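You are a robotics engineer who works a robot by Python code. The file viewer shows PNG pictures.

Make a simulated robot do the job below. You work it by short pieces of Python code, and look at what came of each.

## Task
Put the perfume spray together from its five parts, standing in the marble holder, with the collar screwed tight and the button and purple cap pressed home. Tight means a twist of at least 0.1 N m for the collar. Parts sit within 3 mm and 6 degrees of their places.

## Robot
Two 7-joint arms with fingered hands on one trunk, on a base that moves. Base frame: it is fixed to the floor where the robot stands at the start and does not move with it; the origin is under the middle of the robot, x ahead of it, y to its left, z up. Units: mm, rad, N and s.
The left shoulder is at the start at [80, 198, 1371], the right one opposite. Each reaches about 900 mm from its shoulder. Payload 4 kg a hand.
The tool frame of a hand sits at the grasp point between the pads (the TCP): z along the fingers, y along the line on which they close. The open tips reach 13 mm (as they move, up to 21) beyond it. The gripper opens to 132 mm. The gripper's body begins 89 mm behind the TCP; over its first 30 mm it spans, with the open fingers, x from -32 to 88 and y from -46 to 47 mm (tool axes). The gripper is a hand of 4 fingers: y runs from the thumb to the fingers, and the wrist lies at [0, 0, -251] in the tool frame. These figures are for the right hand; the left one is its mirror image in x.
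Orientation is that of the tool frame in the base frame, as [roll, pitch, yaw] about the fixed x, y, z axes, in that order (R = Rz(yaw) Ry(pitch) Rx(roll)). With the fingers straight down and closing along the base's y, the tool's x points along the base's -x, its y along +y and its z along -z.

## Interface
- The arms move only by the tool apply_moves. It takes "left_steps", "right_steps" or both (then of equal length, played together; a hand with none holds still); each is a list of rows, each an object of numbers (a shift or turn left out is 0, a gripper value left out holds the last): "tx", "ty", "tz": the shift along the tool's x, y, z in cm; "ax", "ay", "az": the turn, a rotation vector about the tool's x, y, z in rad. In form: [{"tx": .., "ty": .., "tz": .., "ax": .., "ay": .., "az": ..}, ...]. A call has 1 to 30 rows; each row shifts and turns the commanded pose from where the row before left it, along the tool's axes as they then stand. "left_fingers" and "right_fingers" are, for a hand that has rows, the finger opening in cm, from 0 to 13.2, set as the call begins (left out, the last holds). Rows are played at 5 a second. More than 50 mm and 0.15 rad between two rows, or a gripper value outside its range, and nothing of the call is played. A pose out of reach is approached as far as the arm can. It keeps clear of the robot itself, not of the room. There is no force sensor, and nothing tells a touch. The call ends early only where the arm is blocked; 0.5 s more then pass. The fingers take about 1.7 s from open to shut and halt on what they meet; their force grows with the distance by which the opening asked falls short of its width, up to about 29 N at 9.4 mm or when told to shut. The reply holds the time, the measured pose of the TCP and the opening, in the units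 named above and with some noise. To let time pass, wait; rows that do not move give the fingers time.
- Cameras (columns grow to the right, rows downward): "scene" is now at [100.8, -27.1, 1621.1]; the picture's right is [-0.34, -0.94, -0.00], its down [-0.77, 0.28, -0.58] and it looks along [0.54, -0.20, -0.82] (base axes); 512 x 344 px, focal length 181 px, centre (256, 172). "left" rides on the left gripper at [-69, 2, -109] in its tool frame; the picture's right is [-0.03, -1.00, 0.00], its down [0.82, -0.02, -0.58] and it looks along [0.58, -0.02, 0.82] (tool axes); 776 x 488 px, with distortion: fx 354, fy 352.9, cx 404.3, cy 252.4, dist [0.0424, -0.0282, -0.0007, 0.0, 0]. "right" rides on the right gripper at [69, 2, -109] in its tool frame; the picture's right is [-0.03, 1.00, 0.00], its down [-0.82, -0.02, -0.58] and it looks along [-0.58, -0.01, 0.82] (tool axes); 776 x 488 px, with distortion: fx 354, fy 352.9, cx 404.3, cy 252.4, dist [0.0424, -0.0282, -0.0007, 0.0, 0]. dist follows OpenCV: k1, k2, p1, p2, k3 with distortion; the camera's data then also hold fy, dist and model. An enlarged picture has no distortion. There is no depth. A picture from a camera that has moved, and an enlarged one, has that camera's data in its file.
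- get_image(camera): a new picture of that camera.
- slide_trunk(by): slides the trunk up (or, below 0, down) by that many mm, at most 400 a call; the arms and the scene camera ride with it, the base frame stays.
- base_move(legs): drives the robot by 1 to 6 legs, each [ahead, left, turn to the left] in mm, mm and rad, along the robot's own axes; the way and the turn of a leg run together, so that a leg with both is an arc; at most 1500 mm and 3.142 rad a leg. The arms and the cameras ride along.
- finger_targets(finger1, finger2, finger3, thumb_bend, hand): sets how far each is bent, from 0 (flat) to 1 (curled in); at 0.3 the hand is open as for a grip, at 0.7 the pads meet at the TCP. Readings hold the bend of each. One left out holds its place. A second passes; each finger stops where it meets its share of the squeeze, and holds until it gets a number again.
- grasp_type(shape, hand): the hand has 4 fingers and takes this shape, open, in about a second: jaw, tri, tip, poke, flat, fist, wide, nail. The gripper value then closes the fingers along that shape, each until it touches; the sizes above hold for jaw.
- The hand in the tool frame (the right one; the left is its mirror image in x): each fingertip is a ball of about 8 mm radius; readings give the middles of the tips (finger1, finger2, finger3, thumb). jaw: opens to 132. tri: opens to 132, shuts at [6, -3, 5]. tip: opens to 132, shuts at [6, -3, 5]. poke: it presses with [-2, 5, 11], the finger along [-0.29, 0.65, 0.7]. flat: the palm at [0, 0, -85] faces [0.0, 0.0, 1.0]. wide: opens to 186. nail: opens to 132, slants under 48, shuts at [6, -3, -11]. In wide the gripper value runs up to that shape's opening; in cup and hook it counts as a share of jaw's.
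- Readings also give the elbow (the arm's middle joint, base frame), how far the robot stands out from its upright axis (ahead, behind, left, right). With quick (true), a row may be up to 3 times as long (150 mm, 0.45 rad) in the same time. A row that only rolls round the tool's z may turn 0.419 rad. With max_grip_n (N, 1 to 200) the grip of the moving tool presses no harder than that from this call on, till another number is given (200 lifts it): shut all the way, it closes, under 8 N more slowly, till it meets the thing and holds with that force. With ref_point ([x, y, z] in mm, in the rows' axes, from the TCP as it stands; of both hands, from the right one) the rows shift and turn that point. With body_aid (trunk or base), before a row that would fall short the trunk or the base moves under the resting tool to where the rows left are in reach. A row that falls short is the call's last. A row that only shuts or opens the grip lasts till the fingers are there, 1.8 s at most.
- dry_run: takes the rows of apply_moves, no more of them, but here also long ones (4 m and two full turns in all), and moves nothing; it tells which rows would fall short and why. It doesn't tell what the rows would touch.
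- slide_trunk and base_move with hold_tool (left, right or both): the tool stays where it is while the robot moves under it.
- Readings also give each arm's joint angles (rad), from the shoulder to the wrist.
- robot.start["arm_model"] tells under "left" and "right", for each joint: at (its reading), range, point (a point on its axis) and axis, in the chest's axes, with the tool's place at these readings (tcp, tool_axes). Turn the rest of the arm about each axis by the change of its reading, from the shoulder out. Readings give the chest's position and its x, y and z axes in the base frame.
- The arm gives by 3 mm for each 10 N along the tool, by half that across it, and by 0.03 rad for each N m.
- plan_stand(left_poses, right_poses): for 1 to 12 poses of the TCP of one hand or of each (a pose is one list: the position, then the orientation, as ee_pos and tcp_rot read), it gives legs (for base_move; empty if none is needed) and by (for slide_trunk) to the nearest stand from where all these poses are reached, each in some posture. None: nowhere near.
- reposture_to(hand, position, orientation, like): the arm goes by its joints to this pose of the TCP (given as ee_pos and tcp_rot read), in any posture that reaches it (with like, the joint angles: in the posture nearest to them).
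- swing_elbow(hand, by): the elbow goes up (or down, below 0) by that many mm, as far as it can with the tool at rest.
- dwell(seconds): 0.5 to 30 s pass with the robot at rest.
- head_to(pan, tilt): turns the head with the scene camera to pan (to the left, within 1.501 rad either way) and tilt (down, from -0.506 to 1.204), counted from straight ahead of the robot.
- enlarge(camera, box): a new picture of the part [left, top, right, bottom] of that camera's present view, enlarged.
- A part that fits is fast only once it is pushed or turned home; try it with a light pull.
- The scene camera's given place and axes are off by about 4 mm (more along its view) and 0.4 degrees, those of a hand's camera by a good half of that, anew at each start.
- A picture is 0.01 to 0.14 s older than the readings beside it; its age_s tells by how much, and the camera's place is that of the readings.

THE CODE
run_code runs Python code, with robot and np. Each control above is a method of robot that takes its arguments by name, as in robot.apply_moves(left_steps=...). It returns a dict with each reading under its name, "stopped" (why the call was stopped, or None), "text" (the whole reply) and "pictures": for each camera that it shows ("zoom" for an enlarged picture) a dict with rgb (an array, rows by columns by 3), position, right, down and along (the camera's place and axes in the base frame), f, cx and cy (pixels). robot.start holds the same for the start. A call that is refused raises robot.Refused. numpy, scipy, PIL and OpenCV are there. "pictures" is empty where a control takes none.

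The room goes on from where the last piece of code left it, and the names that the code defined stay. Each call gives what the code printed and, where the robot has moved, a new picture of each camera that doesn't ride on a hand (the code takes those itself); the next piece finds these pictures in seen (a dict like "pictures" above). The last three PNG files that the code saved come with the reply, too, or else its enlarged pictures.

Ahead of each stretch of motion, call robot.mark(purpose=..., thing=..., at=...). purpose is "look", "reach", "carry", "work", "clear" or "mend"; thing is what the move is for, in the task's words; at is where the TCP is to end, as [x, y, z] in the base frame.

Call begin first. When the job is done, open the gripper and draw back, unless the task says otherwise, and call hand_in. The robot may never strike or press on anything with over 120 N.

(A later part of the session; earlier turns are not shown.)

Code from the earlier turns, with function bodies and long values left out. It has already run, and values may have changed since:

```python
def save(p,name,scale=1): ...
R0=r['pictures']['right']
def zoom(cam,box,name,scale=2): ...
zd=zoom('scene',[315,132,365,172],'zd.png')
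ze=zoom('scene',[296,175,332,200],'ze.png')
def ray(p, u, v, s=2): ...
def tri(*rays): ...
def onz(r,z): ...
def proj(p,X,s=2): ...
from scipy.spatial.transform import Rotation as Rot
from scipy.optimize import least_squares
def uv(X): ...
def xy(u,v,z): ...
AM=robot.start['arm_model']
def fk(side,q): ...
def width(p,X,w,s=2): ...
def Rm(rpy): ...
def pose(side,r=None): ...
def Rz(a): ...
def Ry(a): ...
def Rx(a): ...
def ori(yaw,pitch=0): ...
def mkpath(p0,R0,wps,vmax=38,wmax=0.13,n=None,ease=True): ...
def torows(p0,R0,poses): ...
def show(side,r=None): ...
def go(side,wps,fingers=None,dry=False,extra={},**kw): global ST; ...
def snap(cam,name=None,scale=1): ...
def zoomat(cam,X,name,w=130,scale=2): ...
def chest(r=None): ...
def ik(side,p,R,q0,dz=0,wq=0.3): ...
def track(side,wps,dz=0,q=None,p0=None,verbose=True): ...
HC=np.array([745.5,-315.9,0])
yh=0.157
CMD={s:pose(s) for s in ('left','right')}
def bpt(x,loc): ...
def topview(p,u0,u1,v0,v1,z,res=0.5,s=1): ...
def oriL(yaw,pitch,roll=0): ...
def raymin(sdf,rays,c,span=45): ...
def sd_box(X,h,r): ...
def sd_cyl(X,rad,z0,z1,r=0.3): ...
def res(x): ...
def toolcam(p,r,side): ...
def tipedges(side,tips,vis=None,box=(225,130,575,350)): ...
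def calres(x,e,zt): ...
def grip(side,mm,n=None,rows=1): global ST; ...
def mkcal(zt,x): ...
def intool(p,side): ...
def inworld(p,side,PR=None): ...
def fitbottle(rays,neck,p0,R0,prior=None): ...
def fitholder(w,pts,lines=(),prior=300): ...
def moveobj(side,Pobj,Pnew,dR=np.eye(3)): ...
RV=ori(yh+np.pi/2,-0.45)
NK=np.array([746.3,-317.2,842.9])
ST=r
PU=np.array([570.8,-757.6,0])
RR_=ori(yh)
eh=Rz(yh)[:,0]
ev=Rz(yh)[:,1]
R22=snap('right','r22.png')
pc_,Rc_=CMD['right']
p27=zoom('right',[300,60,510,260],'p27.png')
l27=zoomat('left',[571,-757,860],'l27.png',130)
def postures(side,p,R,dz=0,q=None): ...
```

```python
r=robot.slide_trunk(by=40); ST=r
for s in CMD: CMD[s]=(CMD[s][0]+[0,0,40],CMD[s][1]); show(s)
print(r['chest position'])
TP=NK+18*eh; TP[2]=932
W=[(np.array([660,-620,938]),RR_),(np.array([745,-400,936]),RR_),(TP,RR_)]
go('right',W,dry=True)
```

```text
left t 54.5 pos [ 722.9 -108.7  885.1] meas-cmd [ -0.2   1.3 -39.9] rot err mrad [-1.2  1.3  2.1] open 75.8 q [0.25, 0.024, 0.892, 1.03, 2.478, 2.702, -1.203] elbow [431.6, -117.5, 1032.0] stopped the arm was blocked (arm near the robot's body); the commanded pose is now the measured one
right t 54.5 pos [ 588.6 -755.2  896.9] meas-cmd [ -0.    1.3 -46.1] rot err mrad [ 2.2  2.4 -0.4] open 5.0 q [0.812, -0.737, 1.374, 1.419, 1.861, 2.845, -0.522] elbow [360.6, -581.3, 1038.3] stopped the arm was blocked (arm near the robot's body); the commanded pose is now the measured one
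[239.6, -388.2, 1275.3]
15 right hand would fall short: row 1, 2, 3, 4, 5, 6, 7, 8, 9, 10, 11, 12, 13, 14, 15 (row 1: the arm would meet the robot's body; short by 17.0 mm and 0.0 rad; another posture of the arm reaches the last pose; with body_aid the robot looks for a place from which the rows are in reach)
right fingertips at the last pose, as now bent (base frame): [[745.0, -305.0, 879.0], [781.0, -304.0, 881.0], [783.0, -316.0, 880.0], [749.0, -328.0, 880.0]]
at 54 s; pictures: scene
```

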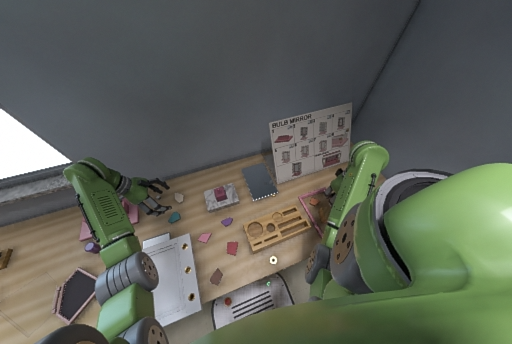

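```python
CMD['right']=(np.array([588.6,-755.3,897.0]),RR_); CMD['left']=(np.array([722.9,-108.6,885.0]),RV)
print(uv(CMD['right'][0]),uv(TP))
W=[(xy(520,-825,897),RR_),(xy(575,-760,912),RR_),(xy(630,-600,930),RR_),(xy(690,-480,932),RR_),(TP,RR_)]
go('right',W,dry=True,vmax=30)
track('right',W)
```

```text
[ 455.7 -842.2  897. ] [ 701.6 -436.3  932. ]
19 every row is in reach
right fingertips at the last pose, as now bent (base frame): [[745.0, -307.0, 925.0], [781.0, -306.0, 927.0], [783.0, -318.0, 927.0], [749.0, -329.0, 926.0]]
   right [ 649. -728.  897.] q 0.64 -0.55 1.32 1.29 1.85 2.86 -0.37 err 0.0 elbow [ 396. -595. 1037.]
   right [ 693. -655.  912.] q 0.40 -0.52 1.41 1.18 1.85 2.86 -0.12 err 0.0 elbow [ 415. -586. 1052.]
   right [ 720. -488.  930.] q -0.06 -0.42 1.47 1.01 1.85 2.86 0.33 err 0.0 elbow [ 441. -549. 1070.]
   right [ 760. -359.  932.] q -0.31 0.04 1.11 0.90 1.87 2.84 0.61 err 0.0 elbow [ 504. -490. 1073.]
   right [ 764. -314.  932.] q -0.39 0.19 0.96 0.89 1.90 2.80 0.72 err 0.0 elbow [ 519. -465. 1076.]
at 54 s; pictures: scene
```

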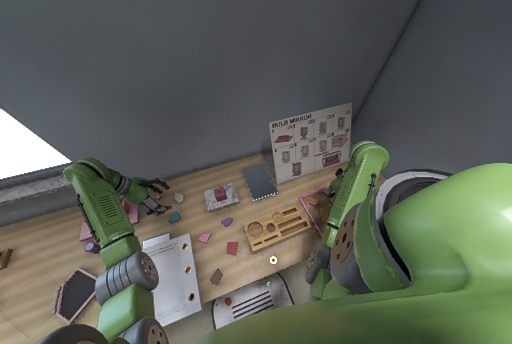

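```python
W=[(xy(530,-822,897),RR_),(xy(588,-755,903),RR_),(xy(645,-610,915),RR_),(xy(696,-480,930),RR_)]
go('right',W,vmax=30)
print(ST['right_fingertips'],ST['chest position'])
R28=snap('right','r28.png')
l28=zoomat('left',NK+[0,-20,20],'l28.png',180)
```

```text
right t 59.1 pos [ 764.1 -359.   928.7] meas-cmd [-1.6 -0.6 -1.3] rot err mrad [ 0.3  2.1 -0.4] open 5.0 q [-0.314, 0.016, 1.159, 0.806, 2.068, 2.613, 0.81] elbow [502.3, -496.0, 1093.0] stopped None
[[18.3, 9.2, 5.9], [-18.9, 6.2, 3.3], [-17.7, -5.6, 3.3], [18.2, -12.3, 5.0]] [240.6, -388.1, 1292.3]
at 59 s; pictures: scene, r28.png, l28.png
```

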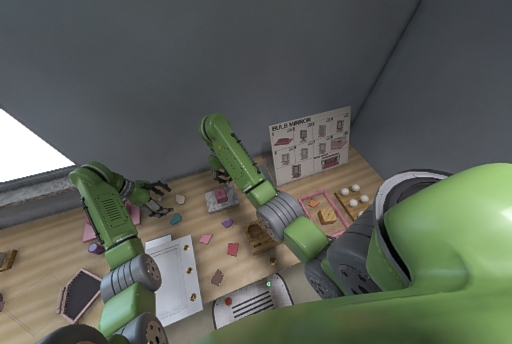

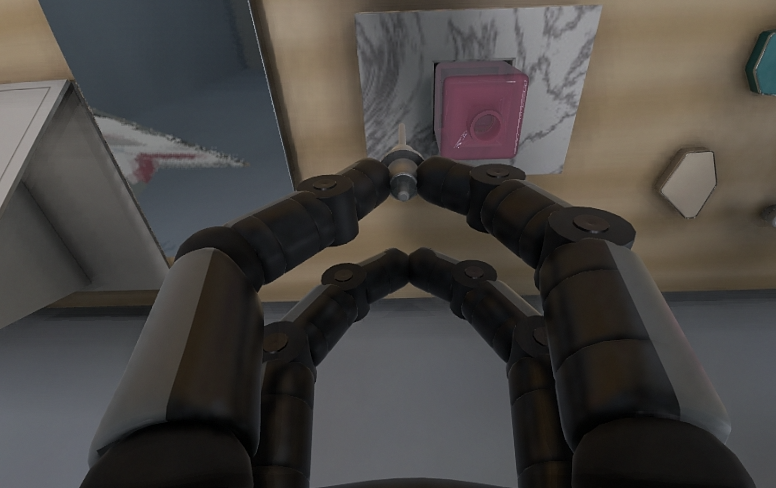

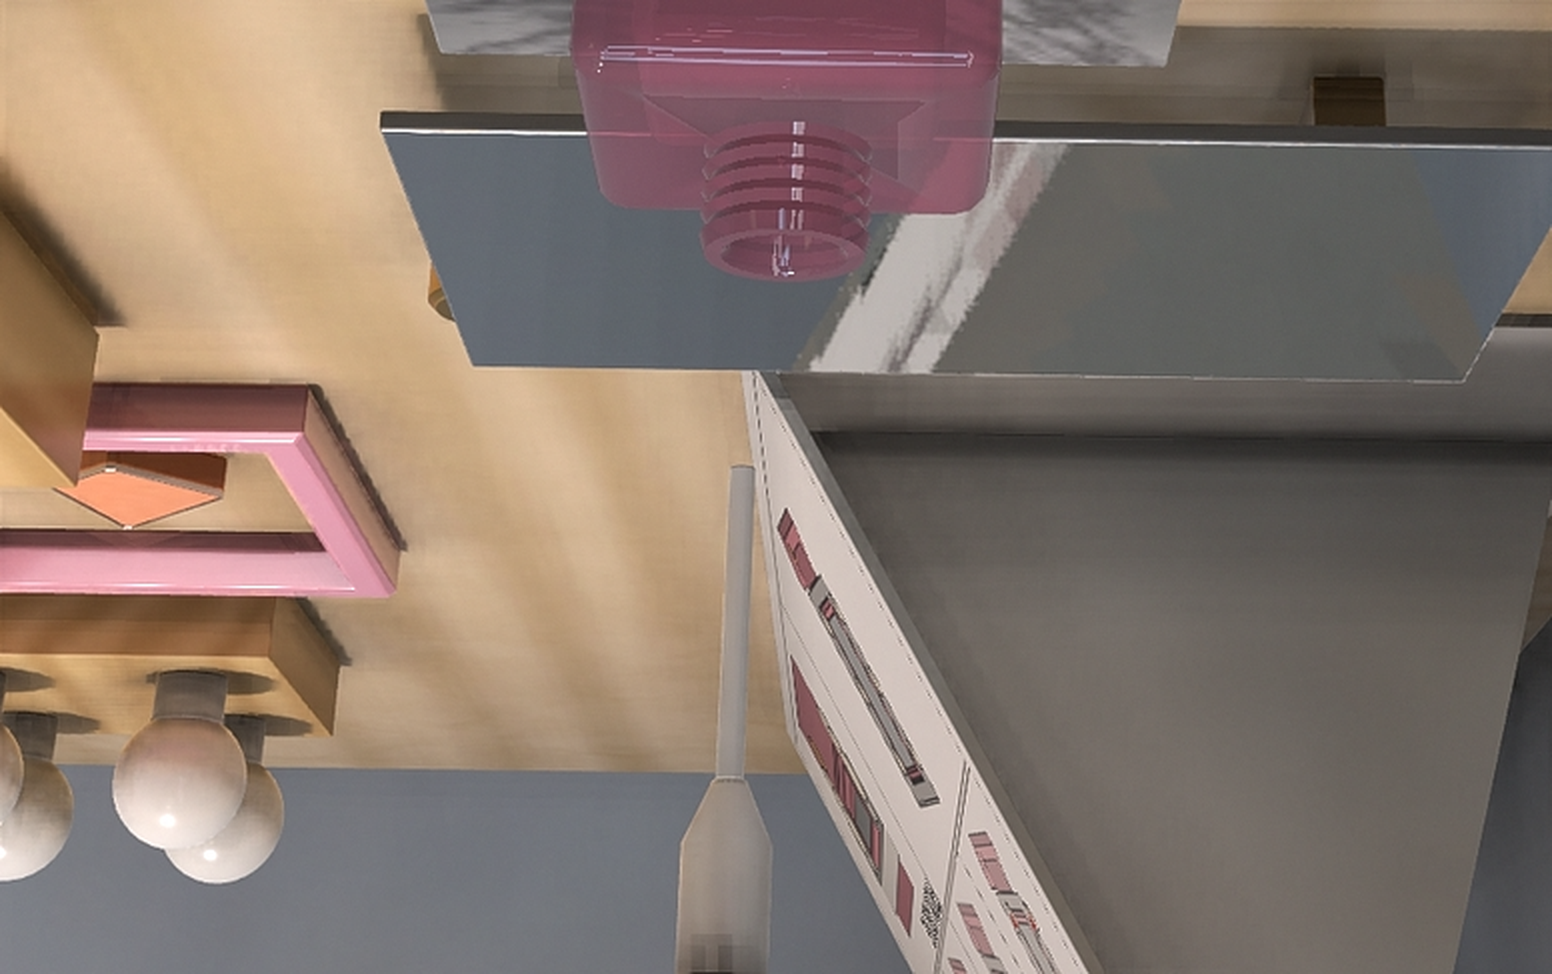

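```python
p28=zoom('right',[340,80,540,215],'p28.png')
```

```text
at 59 s; pictures: p28.png
```

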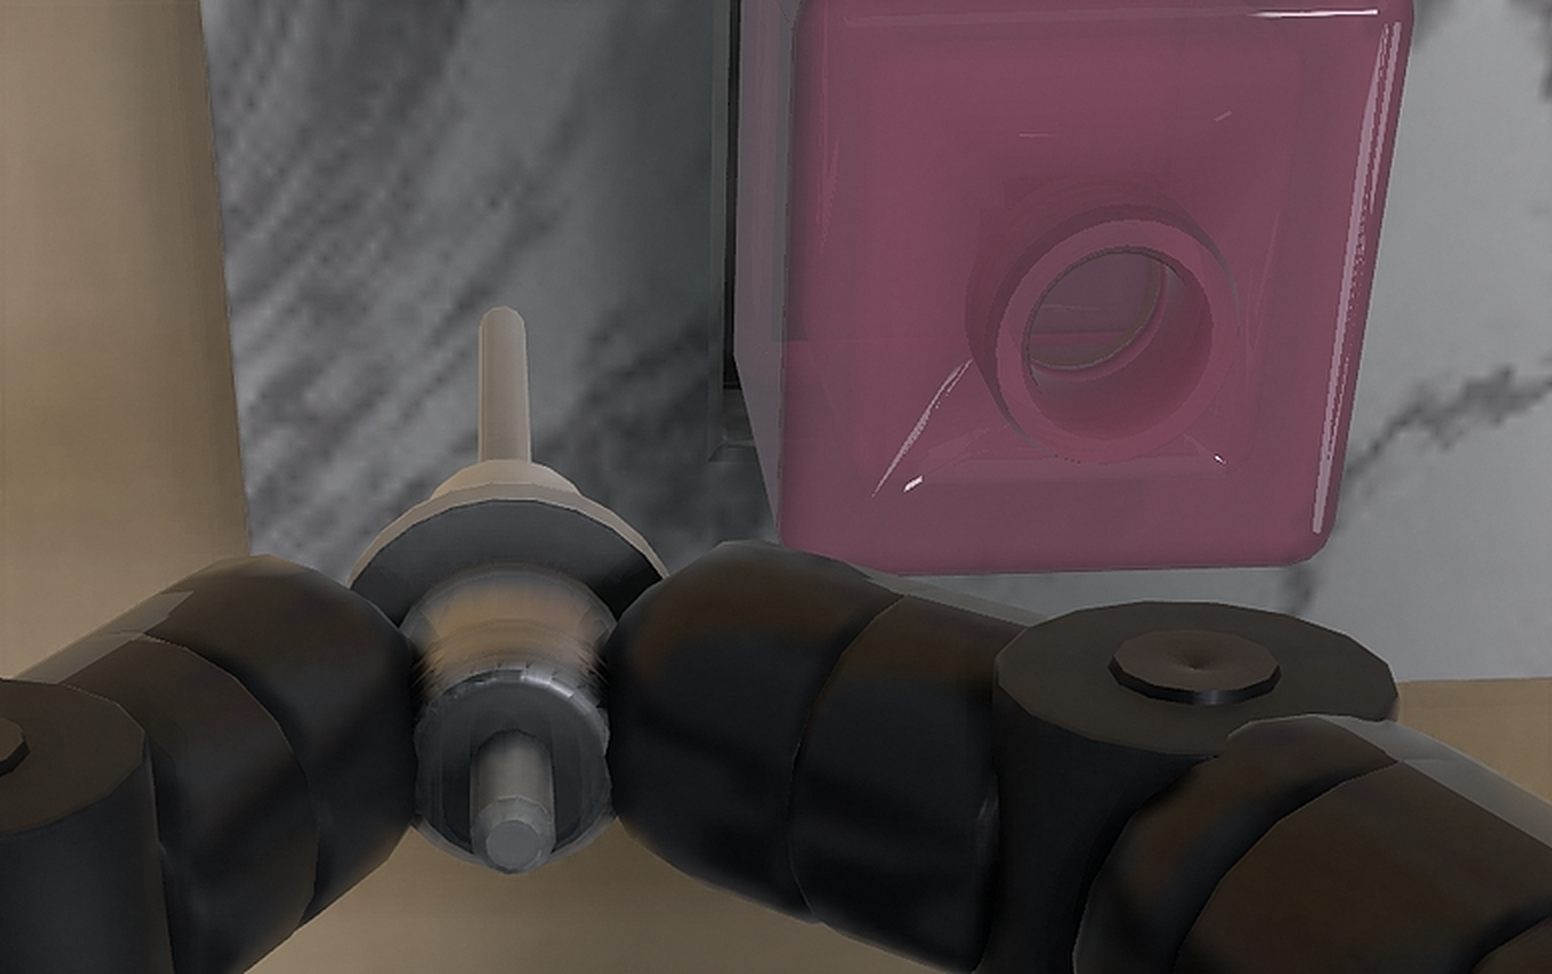

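```python
wl=inworld(l28,'left',pose('left')); wr=inworld(p28,'right',pose('right'))
tip,e=tri(ray(wl,743,466),ray(wr,502,330)); print('tip',tip,e)
nk,e=tri(ray(wl,783,255),ray(wr,1119,342)); print('neck',nk,e)
st=onz(ray(wr,513,846),tip[2]+76.5); print('stem',st)
o,d=ray(wl,724,950); hs=o+d*((tip-o)@ev)/(d@ev); print('housing',hs,'tilt along u',((hs-tip)@eh)/(hs-tip)[2],'tilt along v',((st-tip)@ev)/76.5,((st-tip)@eh)/76.5)
print('delta',nk-tip)
```

```text
tip [ 747.  -363.6  855.7] [0.53, 0.53]
neck [ 745.3 -318.5  844.5] [0.49, 0.49]
stem [ 747.5 -362.6  932.2]
housing [ 747.7 -363.5  910.1] tilt along u 0.011273831032945146 tilt along v 0.01109839751704784 0.007497376896008777
delta [ -1.8  45.  -11.2]
at 59 s; pictures: none, as the robot has not moved
```

```python
pc_,Rc_=CMD['right']; dxy=np.array([-2.0,44.8,0])
go('right',[(pc_+dxy*0.8+[0,0,-1],Rc_),(pc_+dxy+[0,0,-6],Rc_)],vmax=14)
p29=zoom('right',[320,80,520,215],'p29.png')
l29=zoomat('left',NK+[0,0,22],'l29.png',150)
```

```text
right t 60.6 pos [ 763.7 -312.6  922.4] meas-cmd [-0.   1.  -1.6] rot err mrad [-0.   4.  -0.4] open 5.0 q [-0.396, 0.136, 1.04, 0.791, 2.087, 2.588, 0.915] elbow [509.7, -470.9, 1090.4] stopped None
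at 61 s; pictures: scene, p29.png, l29.png
```

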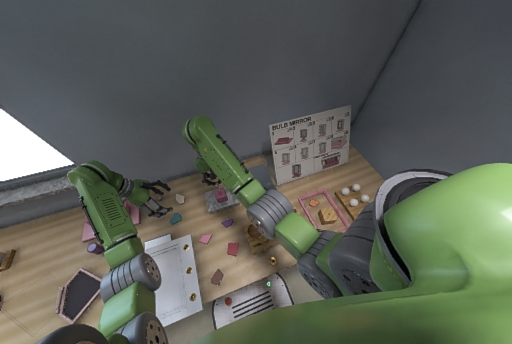

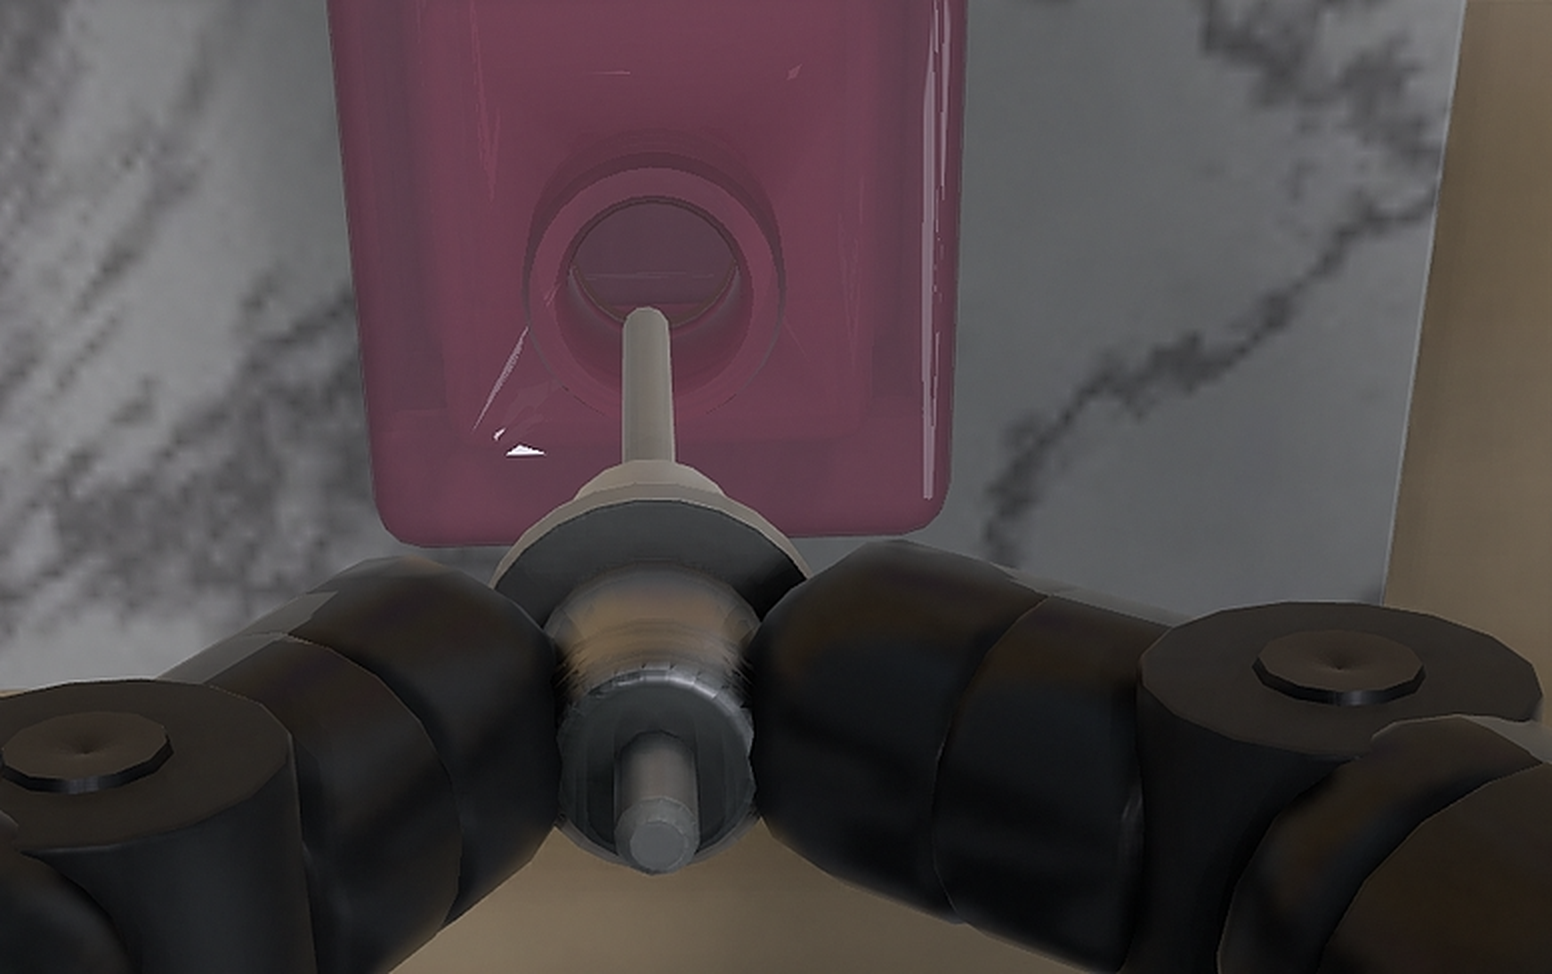

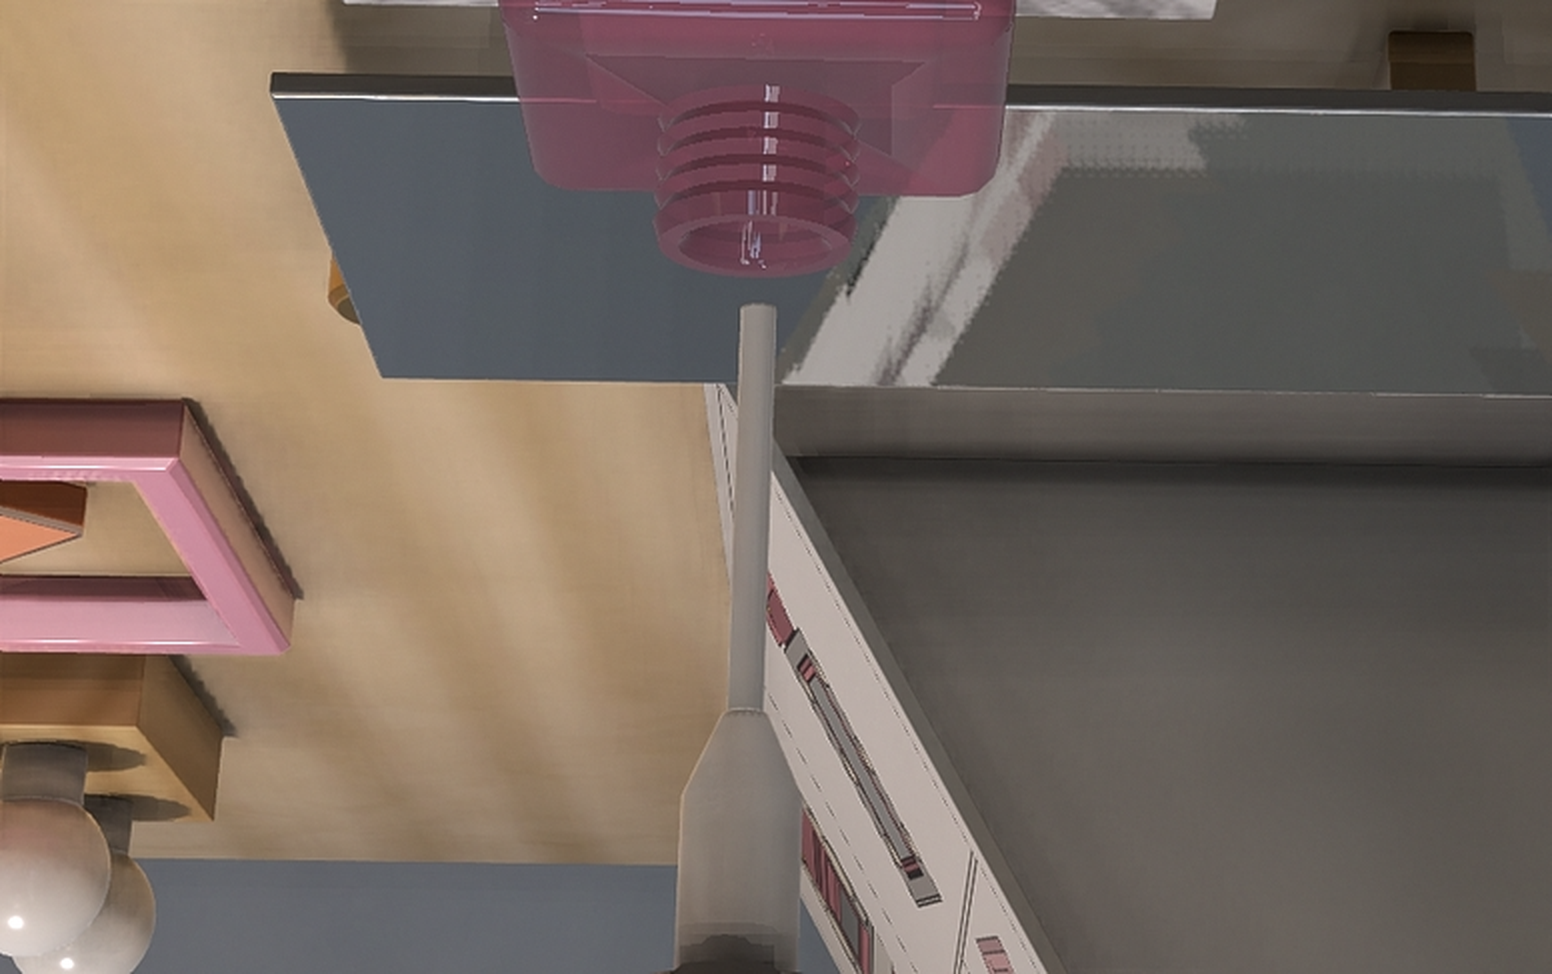

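```python
pc_,Rc_=CMD['right']
go('right',[(pc_-0.8*eh+0.2*ev+[0,0,-44],Rc_)],vmax=8)
p30=zoom('right',[320,80,520,215],'p30.png')
l30=zoomat('left',NK+[0,0,12],'l30.png',150)
```

```text
right t 62.7 pos [ 763.2 -312.5  878.8] meas-cmd [ 0.3  1.  -1.2] rot err mrad [ 0.3  2.1 -0.4] open 5.0 q [-0.398, 0.15, 0.878, 0.876, 2.199, 2.445, 1.025] elbow [509.1, -472.5, 1065.4] stopped None
at 63 s; pictures: scene, p30.png, l30.png
```

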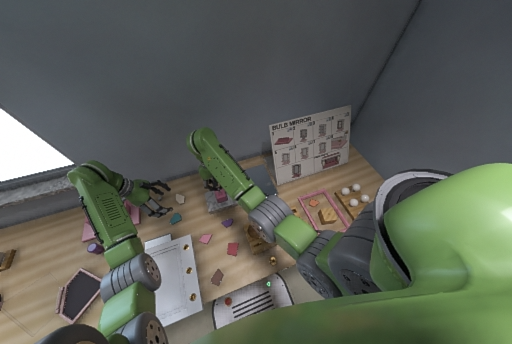

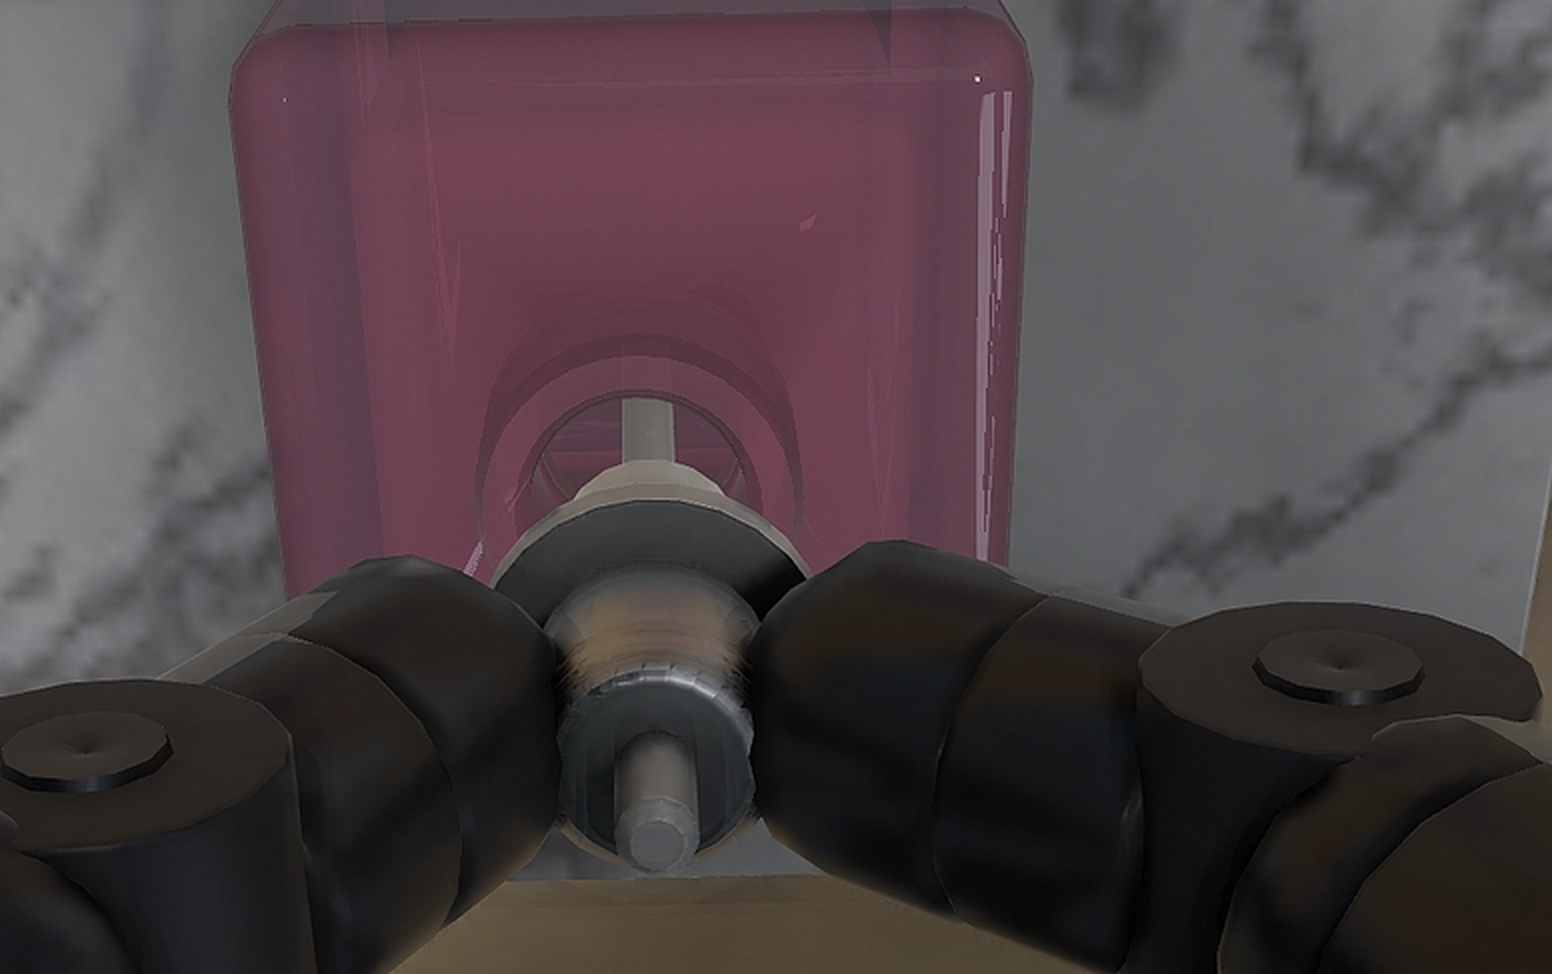

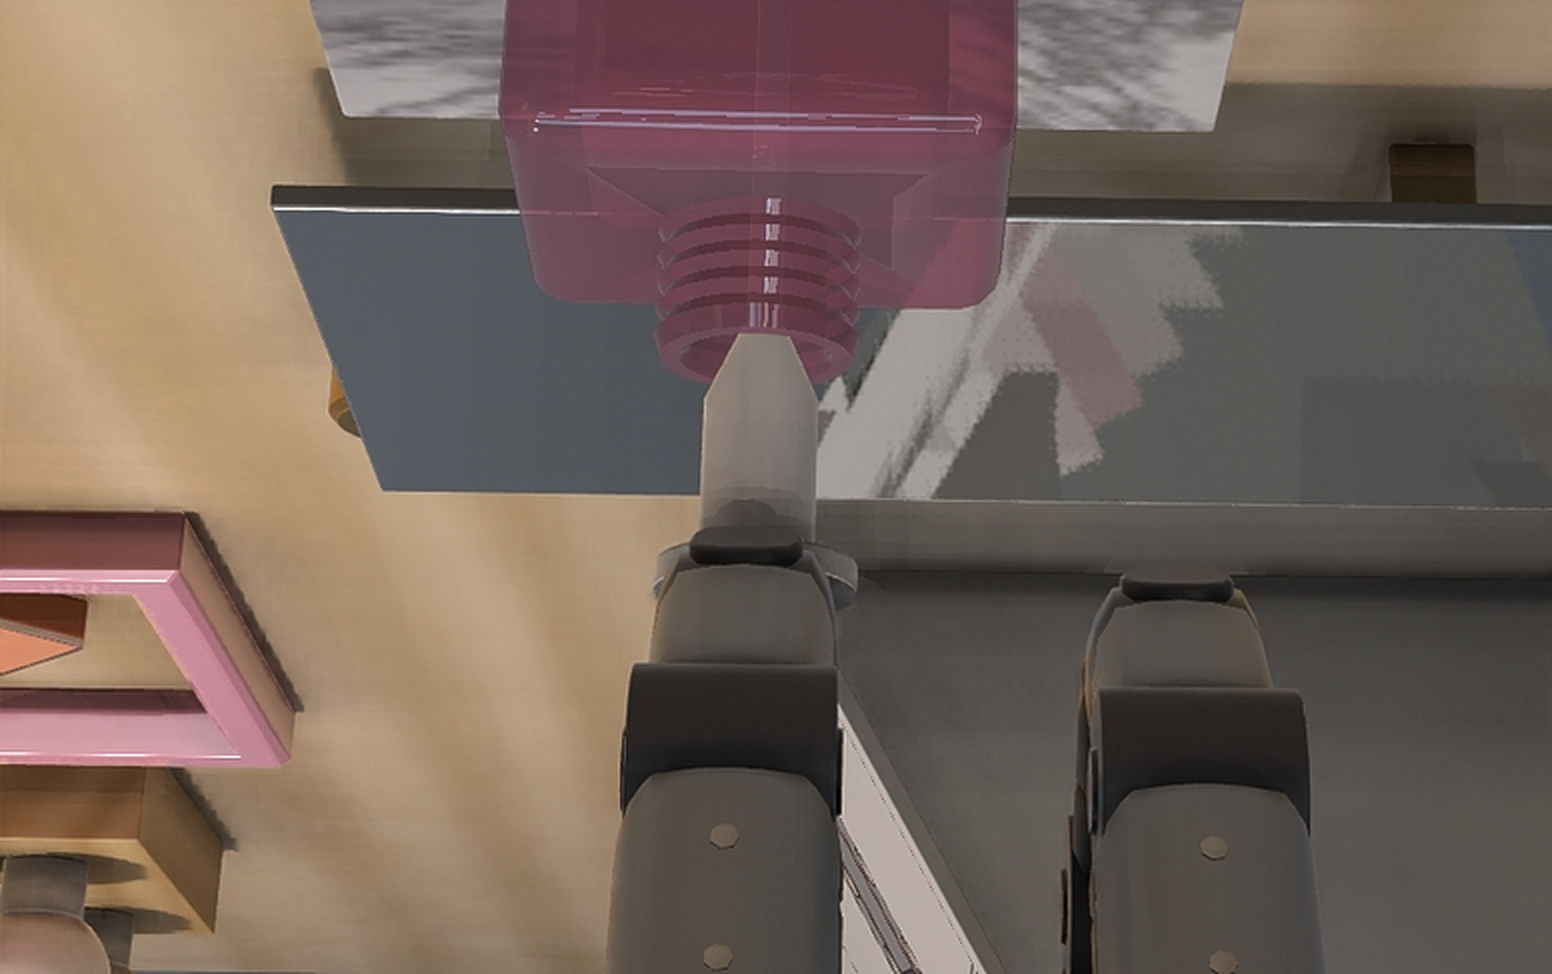

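```python
pc_,Rc_=CMD['right']
go('right',[(pc_-0.4*eh-0.5*ev+[0,0,-4],Rc_),(pc_-0.4*eh-0.5*ev+[0,0,-19],Rc_)],vmax=5)
p31=zoom('right',[320,80,520,215],'p31.png')
l31=zoomat('left',NK+[0,0,12],'l31.png',150)
```

```text
right t 64.1 pos [ 763.8 -313.4  858.9] meas-cmd [ 1.2  0.7 -2.1] rot err mrad [ 0.3  2.1 -0.4] open 5.0 q [-0.396, 0.154, 0.815, 0.899, 2.244, 2.381, 1.072] elbow [505.2, -475.5, 1057.7] stopped None
at 64 s; pictures: scene, p31.png, l31.png
```

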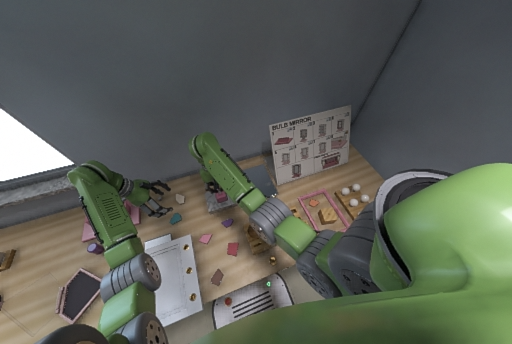

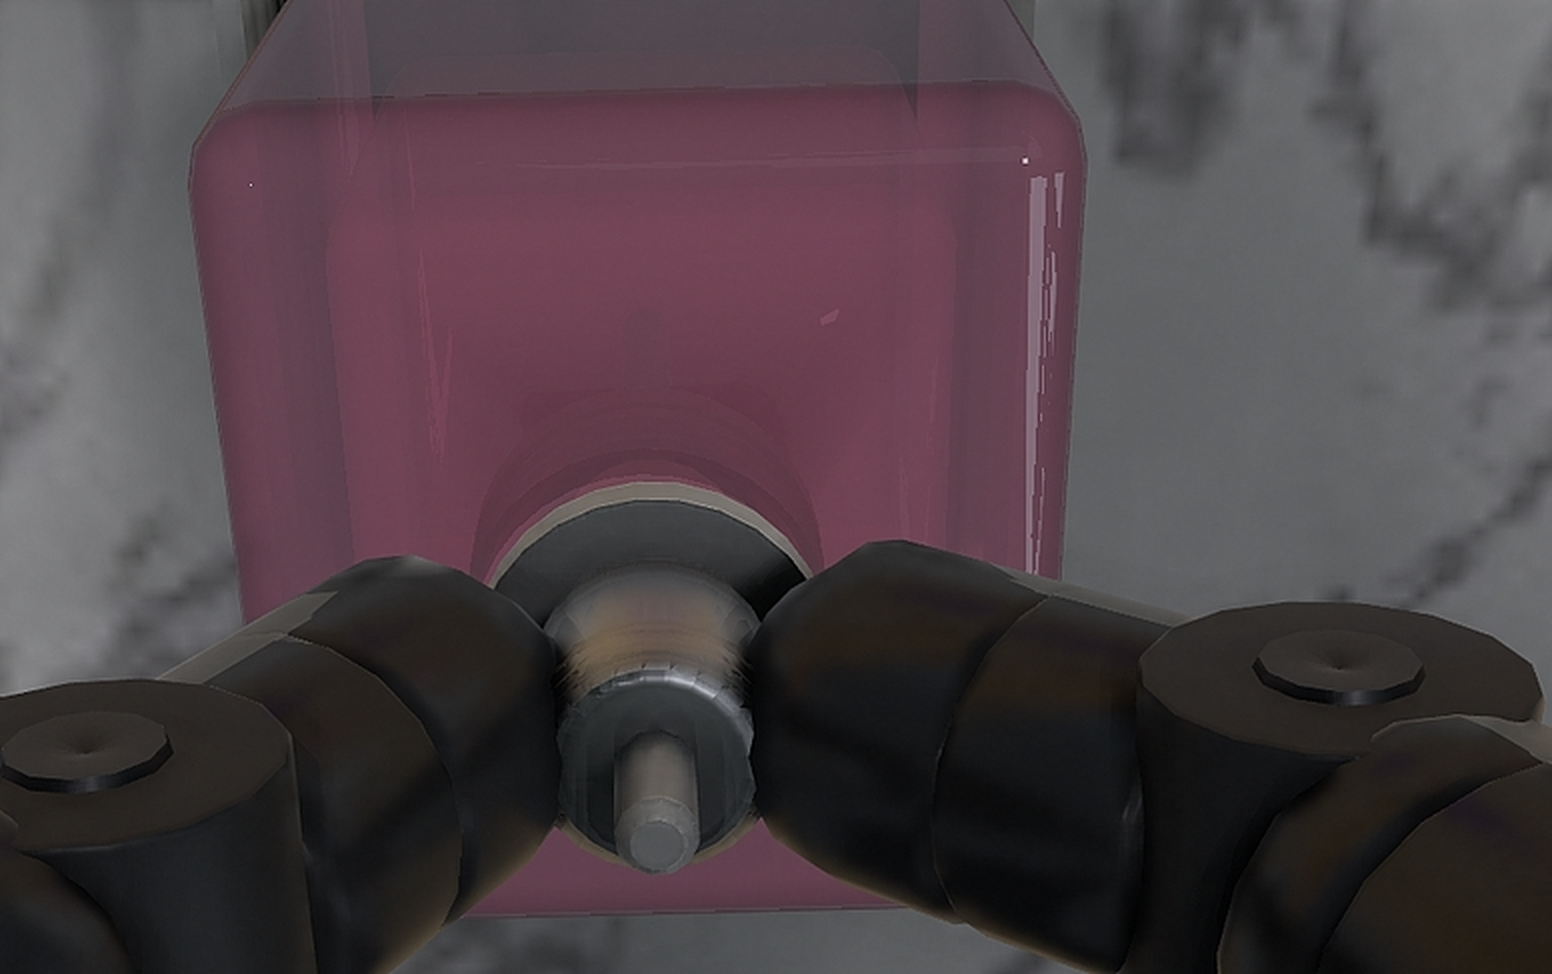

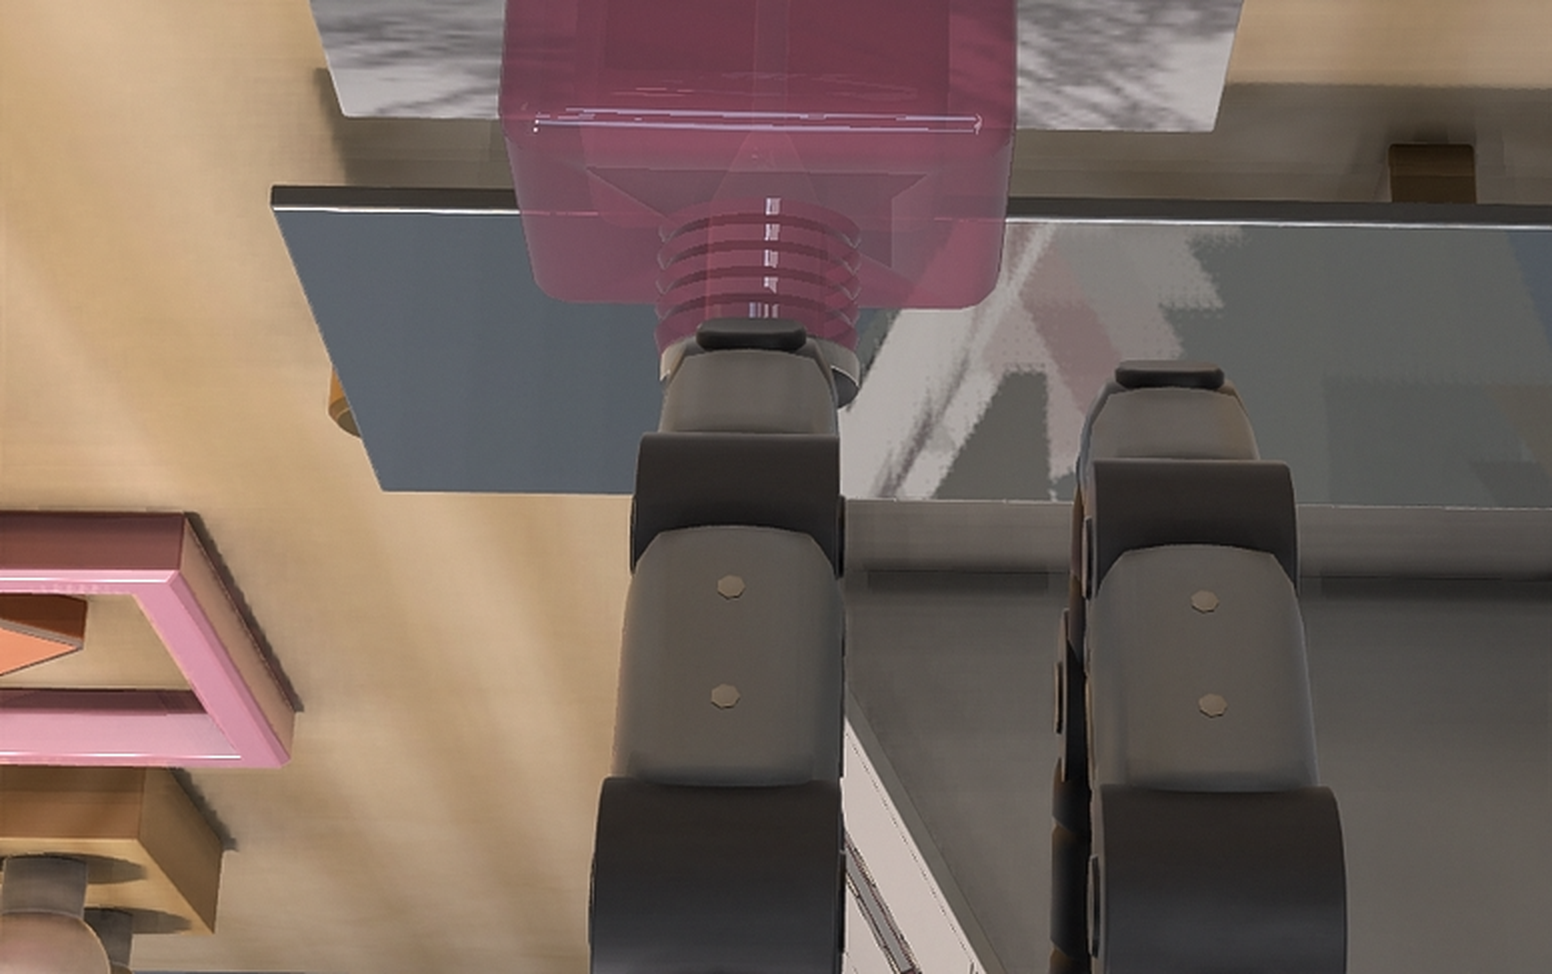

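```python
robot.mark(purpose='clear',thing='pump',at=[755,-320,895])
grip('right',34)
l32=zoomat('left',NK+[0,0,12],'l32.png',150)
sc=zoom('scene',[255,248,291,273],'sc.png')
CO=np.array([448.5,-487,0])
pc_,Rc_=CMD['right']
WC=[(pc_+[0,0,32],Rc_),(xy(600,-470,900),RR_),(xy(420,-540,885),RR_),(CO+[0,0,830],RR_)]
go('right',WC+[(CO+[0,0,775],RR_)],dry=True)
track('right',WC+[(CO+[0,0,775],RR_),(CO+[0,0,880],RR_),(NK+[0,0,45],ori(yh+1.57)),(NK+[0,0,8],ori(yh+1.57))])
```

```text
right t 65.5 pos [ 763.5 -313.5  858.6] meas-cmd [ 0.9  0.6 -2.4] rot err mrad [ 0.3  2.1 -0.4] open 33.7 q [-0.396, 0.154, 0.815, 0.901, 2.246, 2.381, 1.072] elbow [505.3, -472.7, 1056.4] stopped None
  tips [[17.7, 25.3, 5.3], [-18.0, 24.5, 5.3], [-18.0, -23.7, 5.0], [18.2, -25.9, 6.0]] bend [0.6, 0.6, 0.6, 0.6]
14 every row is in reach
right fingertips at the last pose, as now bent (base frame): [[427.0, -466.0, 769.0], [463.0, -461.0, 769.0], [471.0, -508.0, 769.0], [435.0, -516.0, 768.0]]
   right [ 763. -314.  893.] q -0.39 0.14 0.93 0.86 2.17 2.49 0.99 err 0.0 elbow [ 508. -471. 1072.]
   right [ 669. -364.  900.] q -0.41 -0.40 1.29 1.11 2.02 2.67 0.86 err 0.0 elbow [ 423. -522. 1056.]
   right [ 503. -463.  885.] q -0.44 -1.11 1.16 1.93 2.07 2.61 0.94 err 0.0 elbow [ 260. -629. 1048.]
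   right [ 448. -487.  830.] q -0.53 -1.12 0.77 2.16 2.32 2.27 1.28 err 0.0 elbow [ 213. -681. 1045.]
   right [ 448. -487.  775.] q -0.53 -1.03 0.62 2.08 2.45 2.05 1.41 err 0.0 elbow [ 211. -682. 1033.]
   right [ 448. -487.  880.] q -0.53 -1.15 0.87 2.25 2.11 2.57 1.06 err 0.0 elbow [ 220. -675. 1049.]
   right [ 746. -317.  888.] q -0.41 -0.00 1.17 0.69 2.26 2.36 -0.48 err 0.0 elbow [ 491. -479. 1087.]
   right [ 746. -317.  851.] q -0.41 0.01 1.06 0.72 2.34 2.25 -0.40 err 0.0 elbow [ 488. -481. 1071.]
at 66 s; pictures: scene, l32.png, sc.png
```

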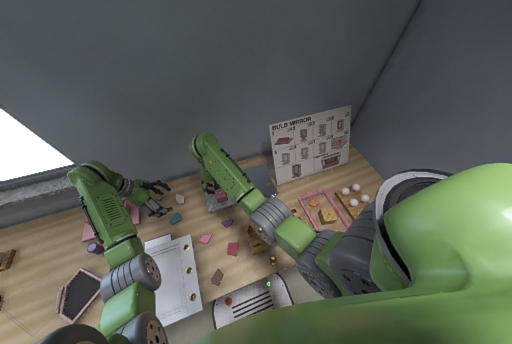

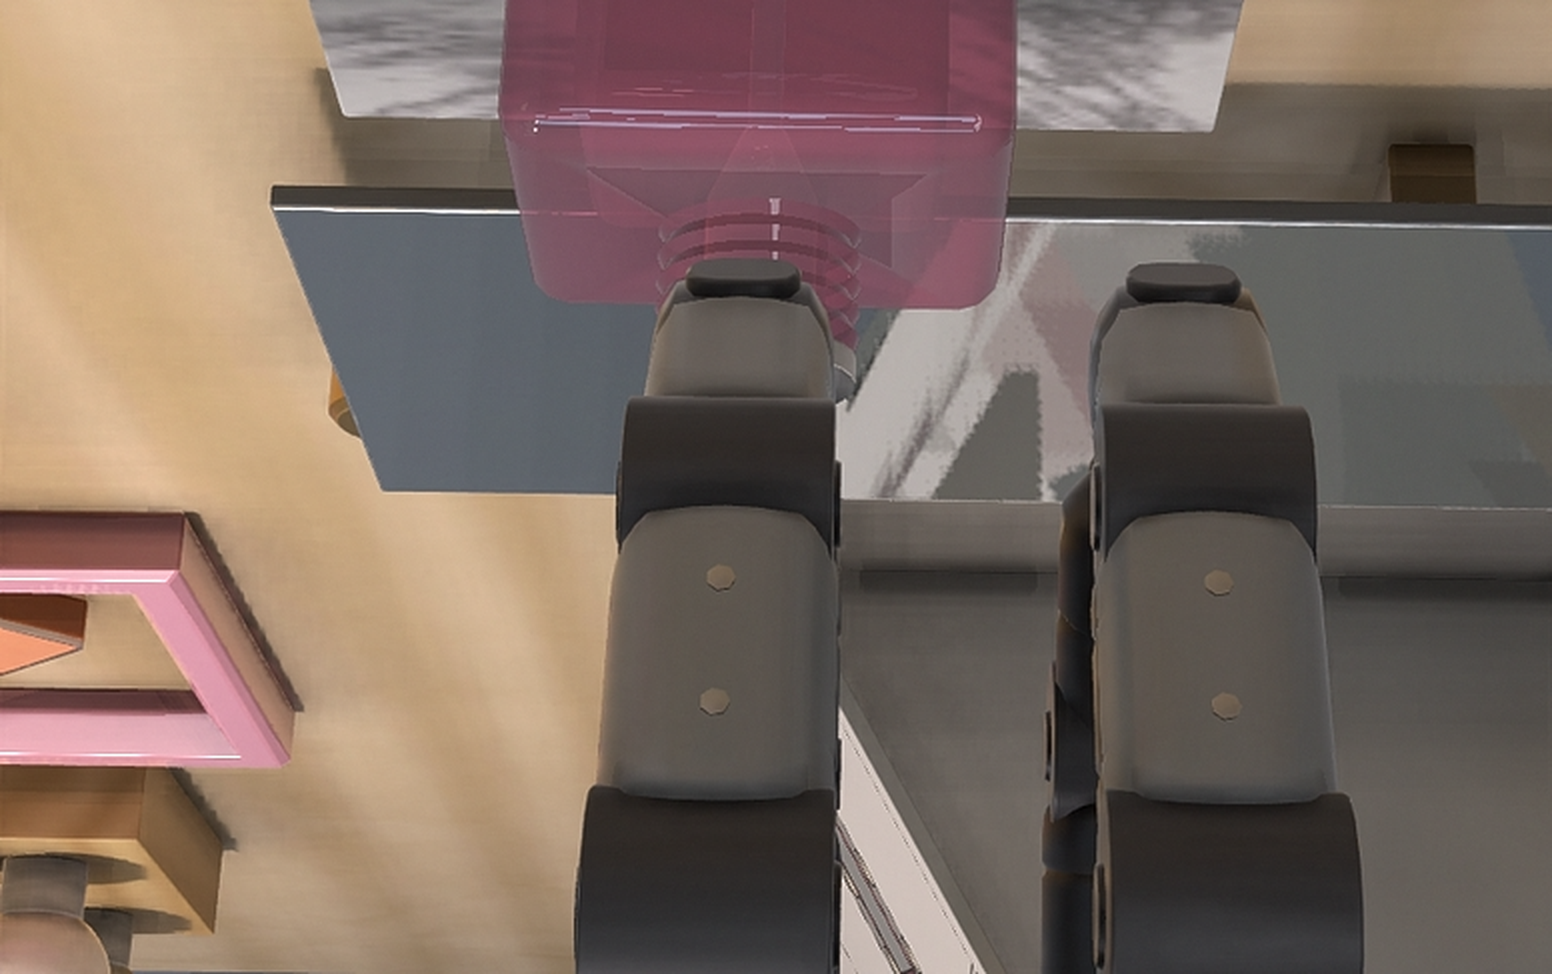

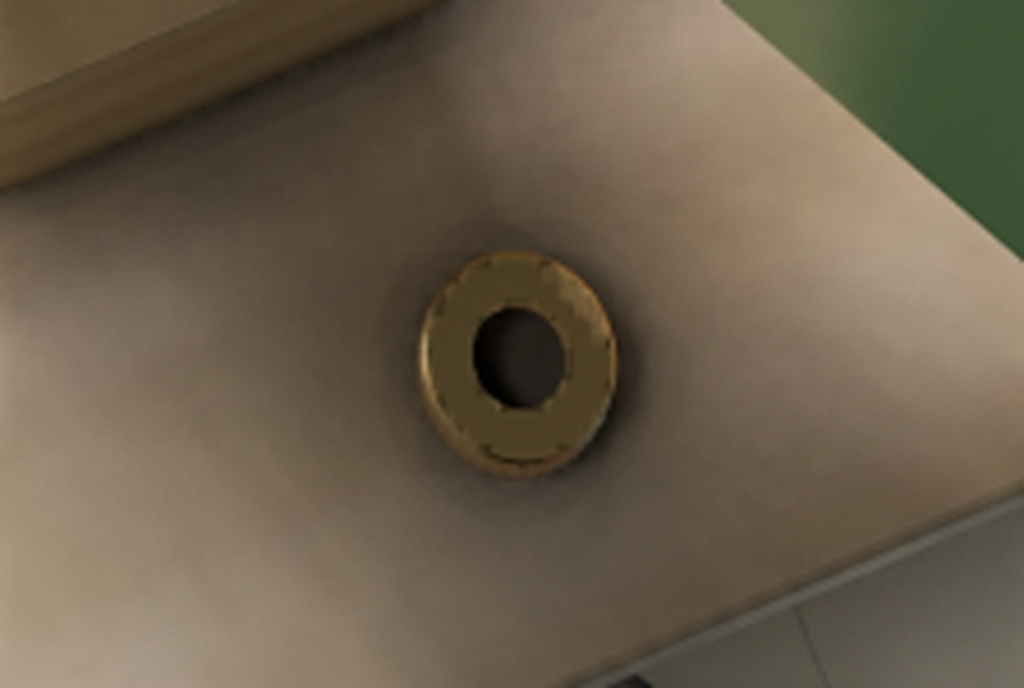

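```python
print('organiser top',tri(ray(ze,152,216),ray(R0,464,393,1)),tri(ray(ze,152,216),(np.array([485.7,-415.8,700]),np.array([0,0,1.]))))
robot.mark(purpose='reach',thing='collar',at=[448,-487,775])
WC=[(pc_+[0,0,32],Rc_),(xy(600,-470,892),RR_),(xy(440,-535,866),RR_),(xy(375,-552,850),RR_),(CO+[0,0,820],RR_)]
go('right',WC,vmax=32)
R33=snap('right','r33.png')
c33=zoomat('right',CO+[0,0,770],'c33.png',200)
l33=zoomat('left',NK+[0,0,5],'l33.png',130)
```

```text
organiser top (array([ 478.4, -409.5,  841. ]), [2.29, 2.29]) (array([ 485.5, -416. ,  823.1]), [0.22, 0.22])
right t 68.9 pos [ 449.  -487.8  818.9] meas-cmd [ 0.5 -0.8 -1.1] rot err mrad [ 0.3  2.1 -0.4] open 33.7 q [-0.529, -1.063, 0.703, 2.225, 2.25, 2.375, 1.208] elbow [216.9, -682.3, 1013.5] stopped None
at 69 s; pictures: scene, r33.png, c33.png, l33.png
```

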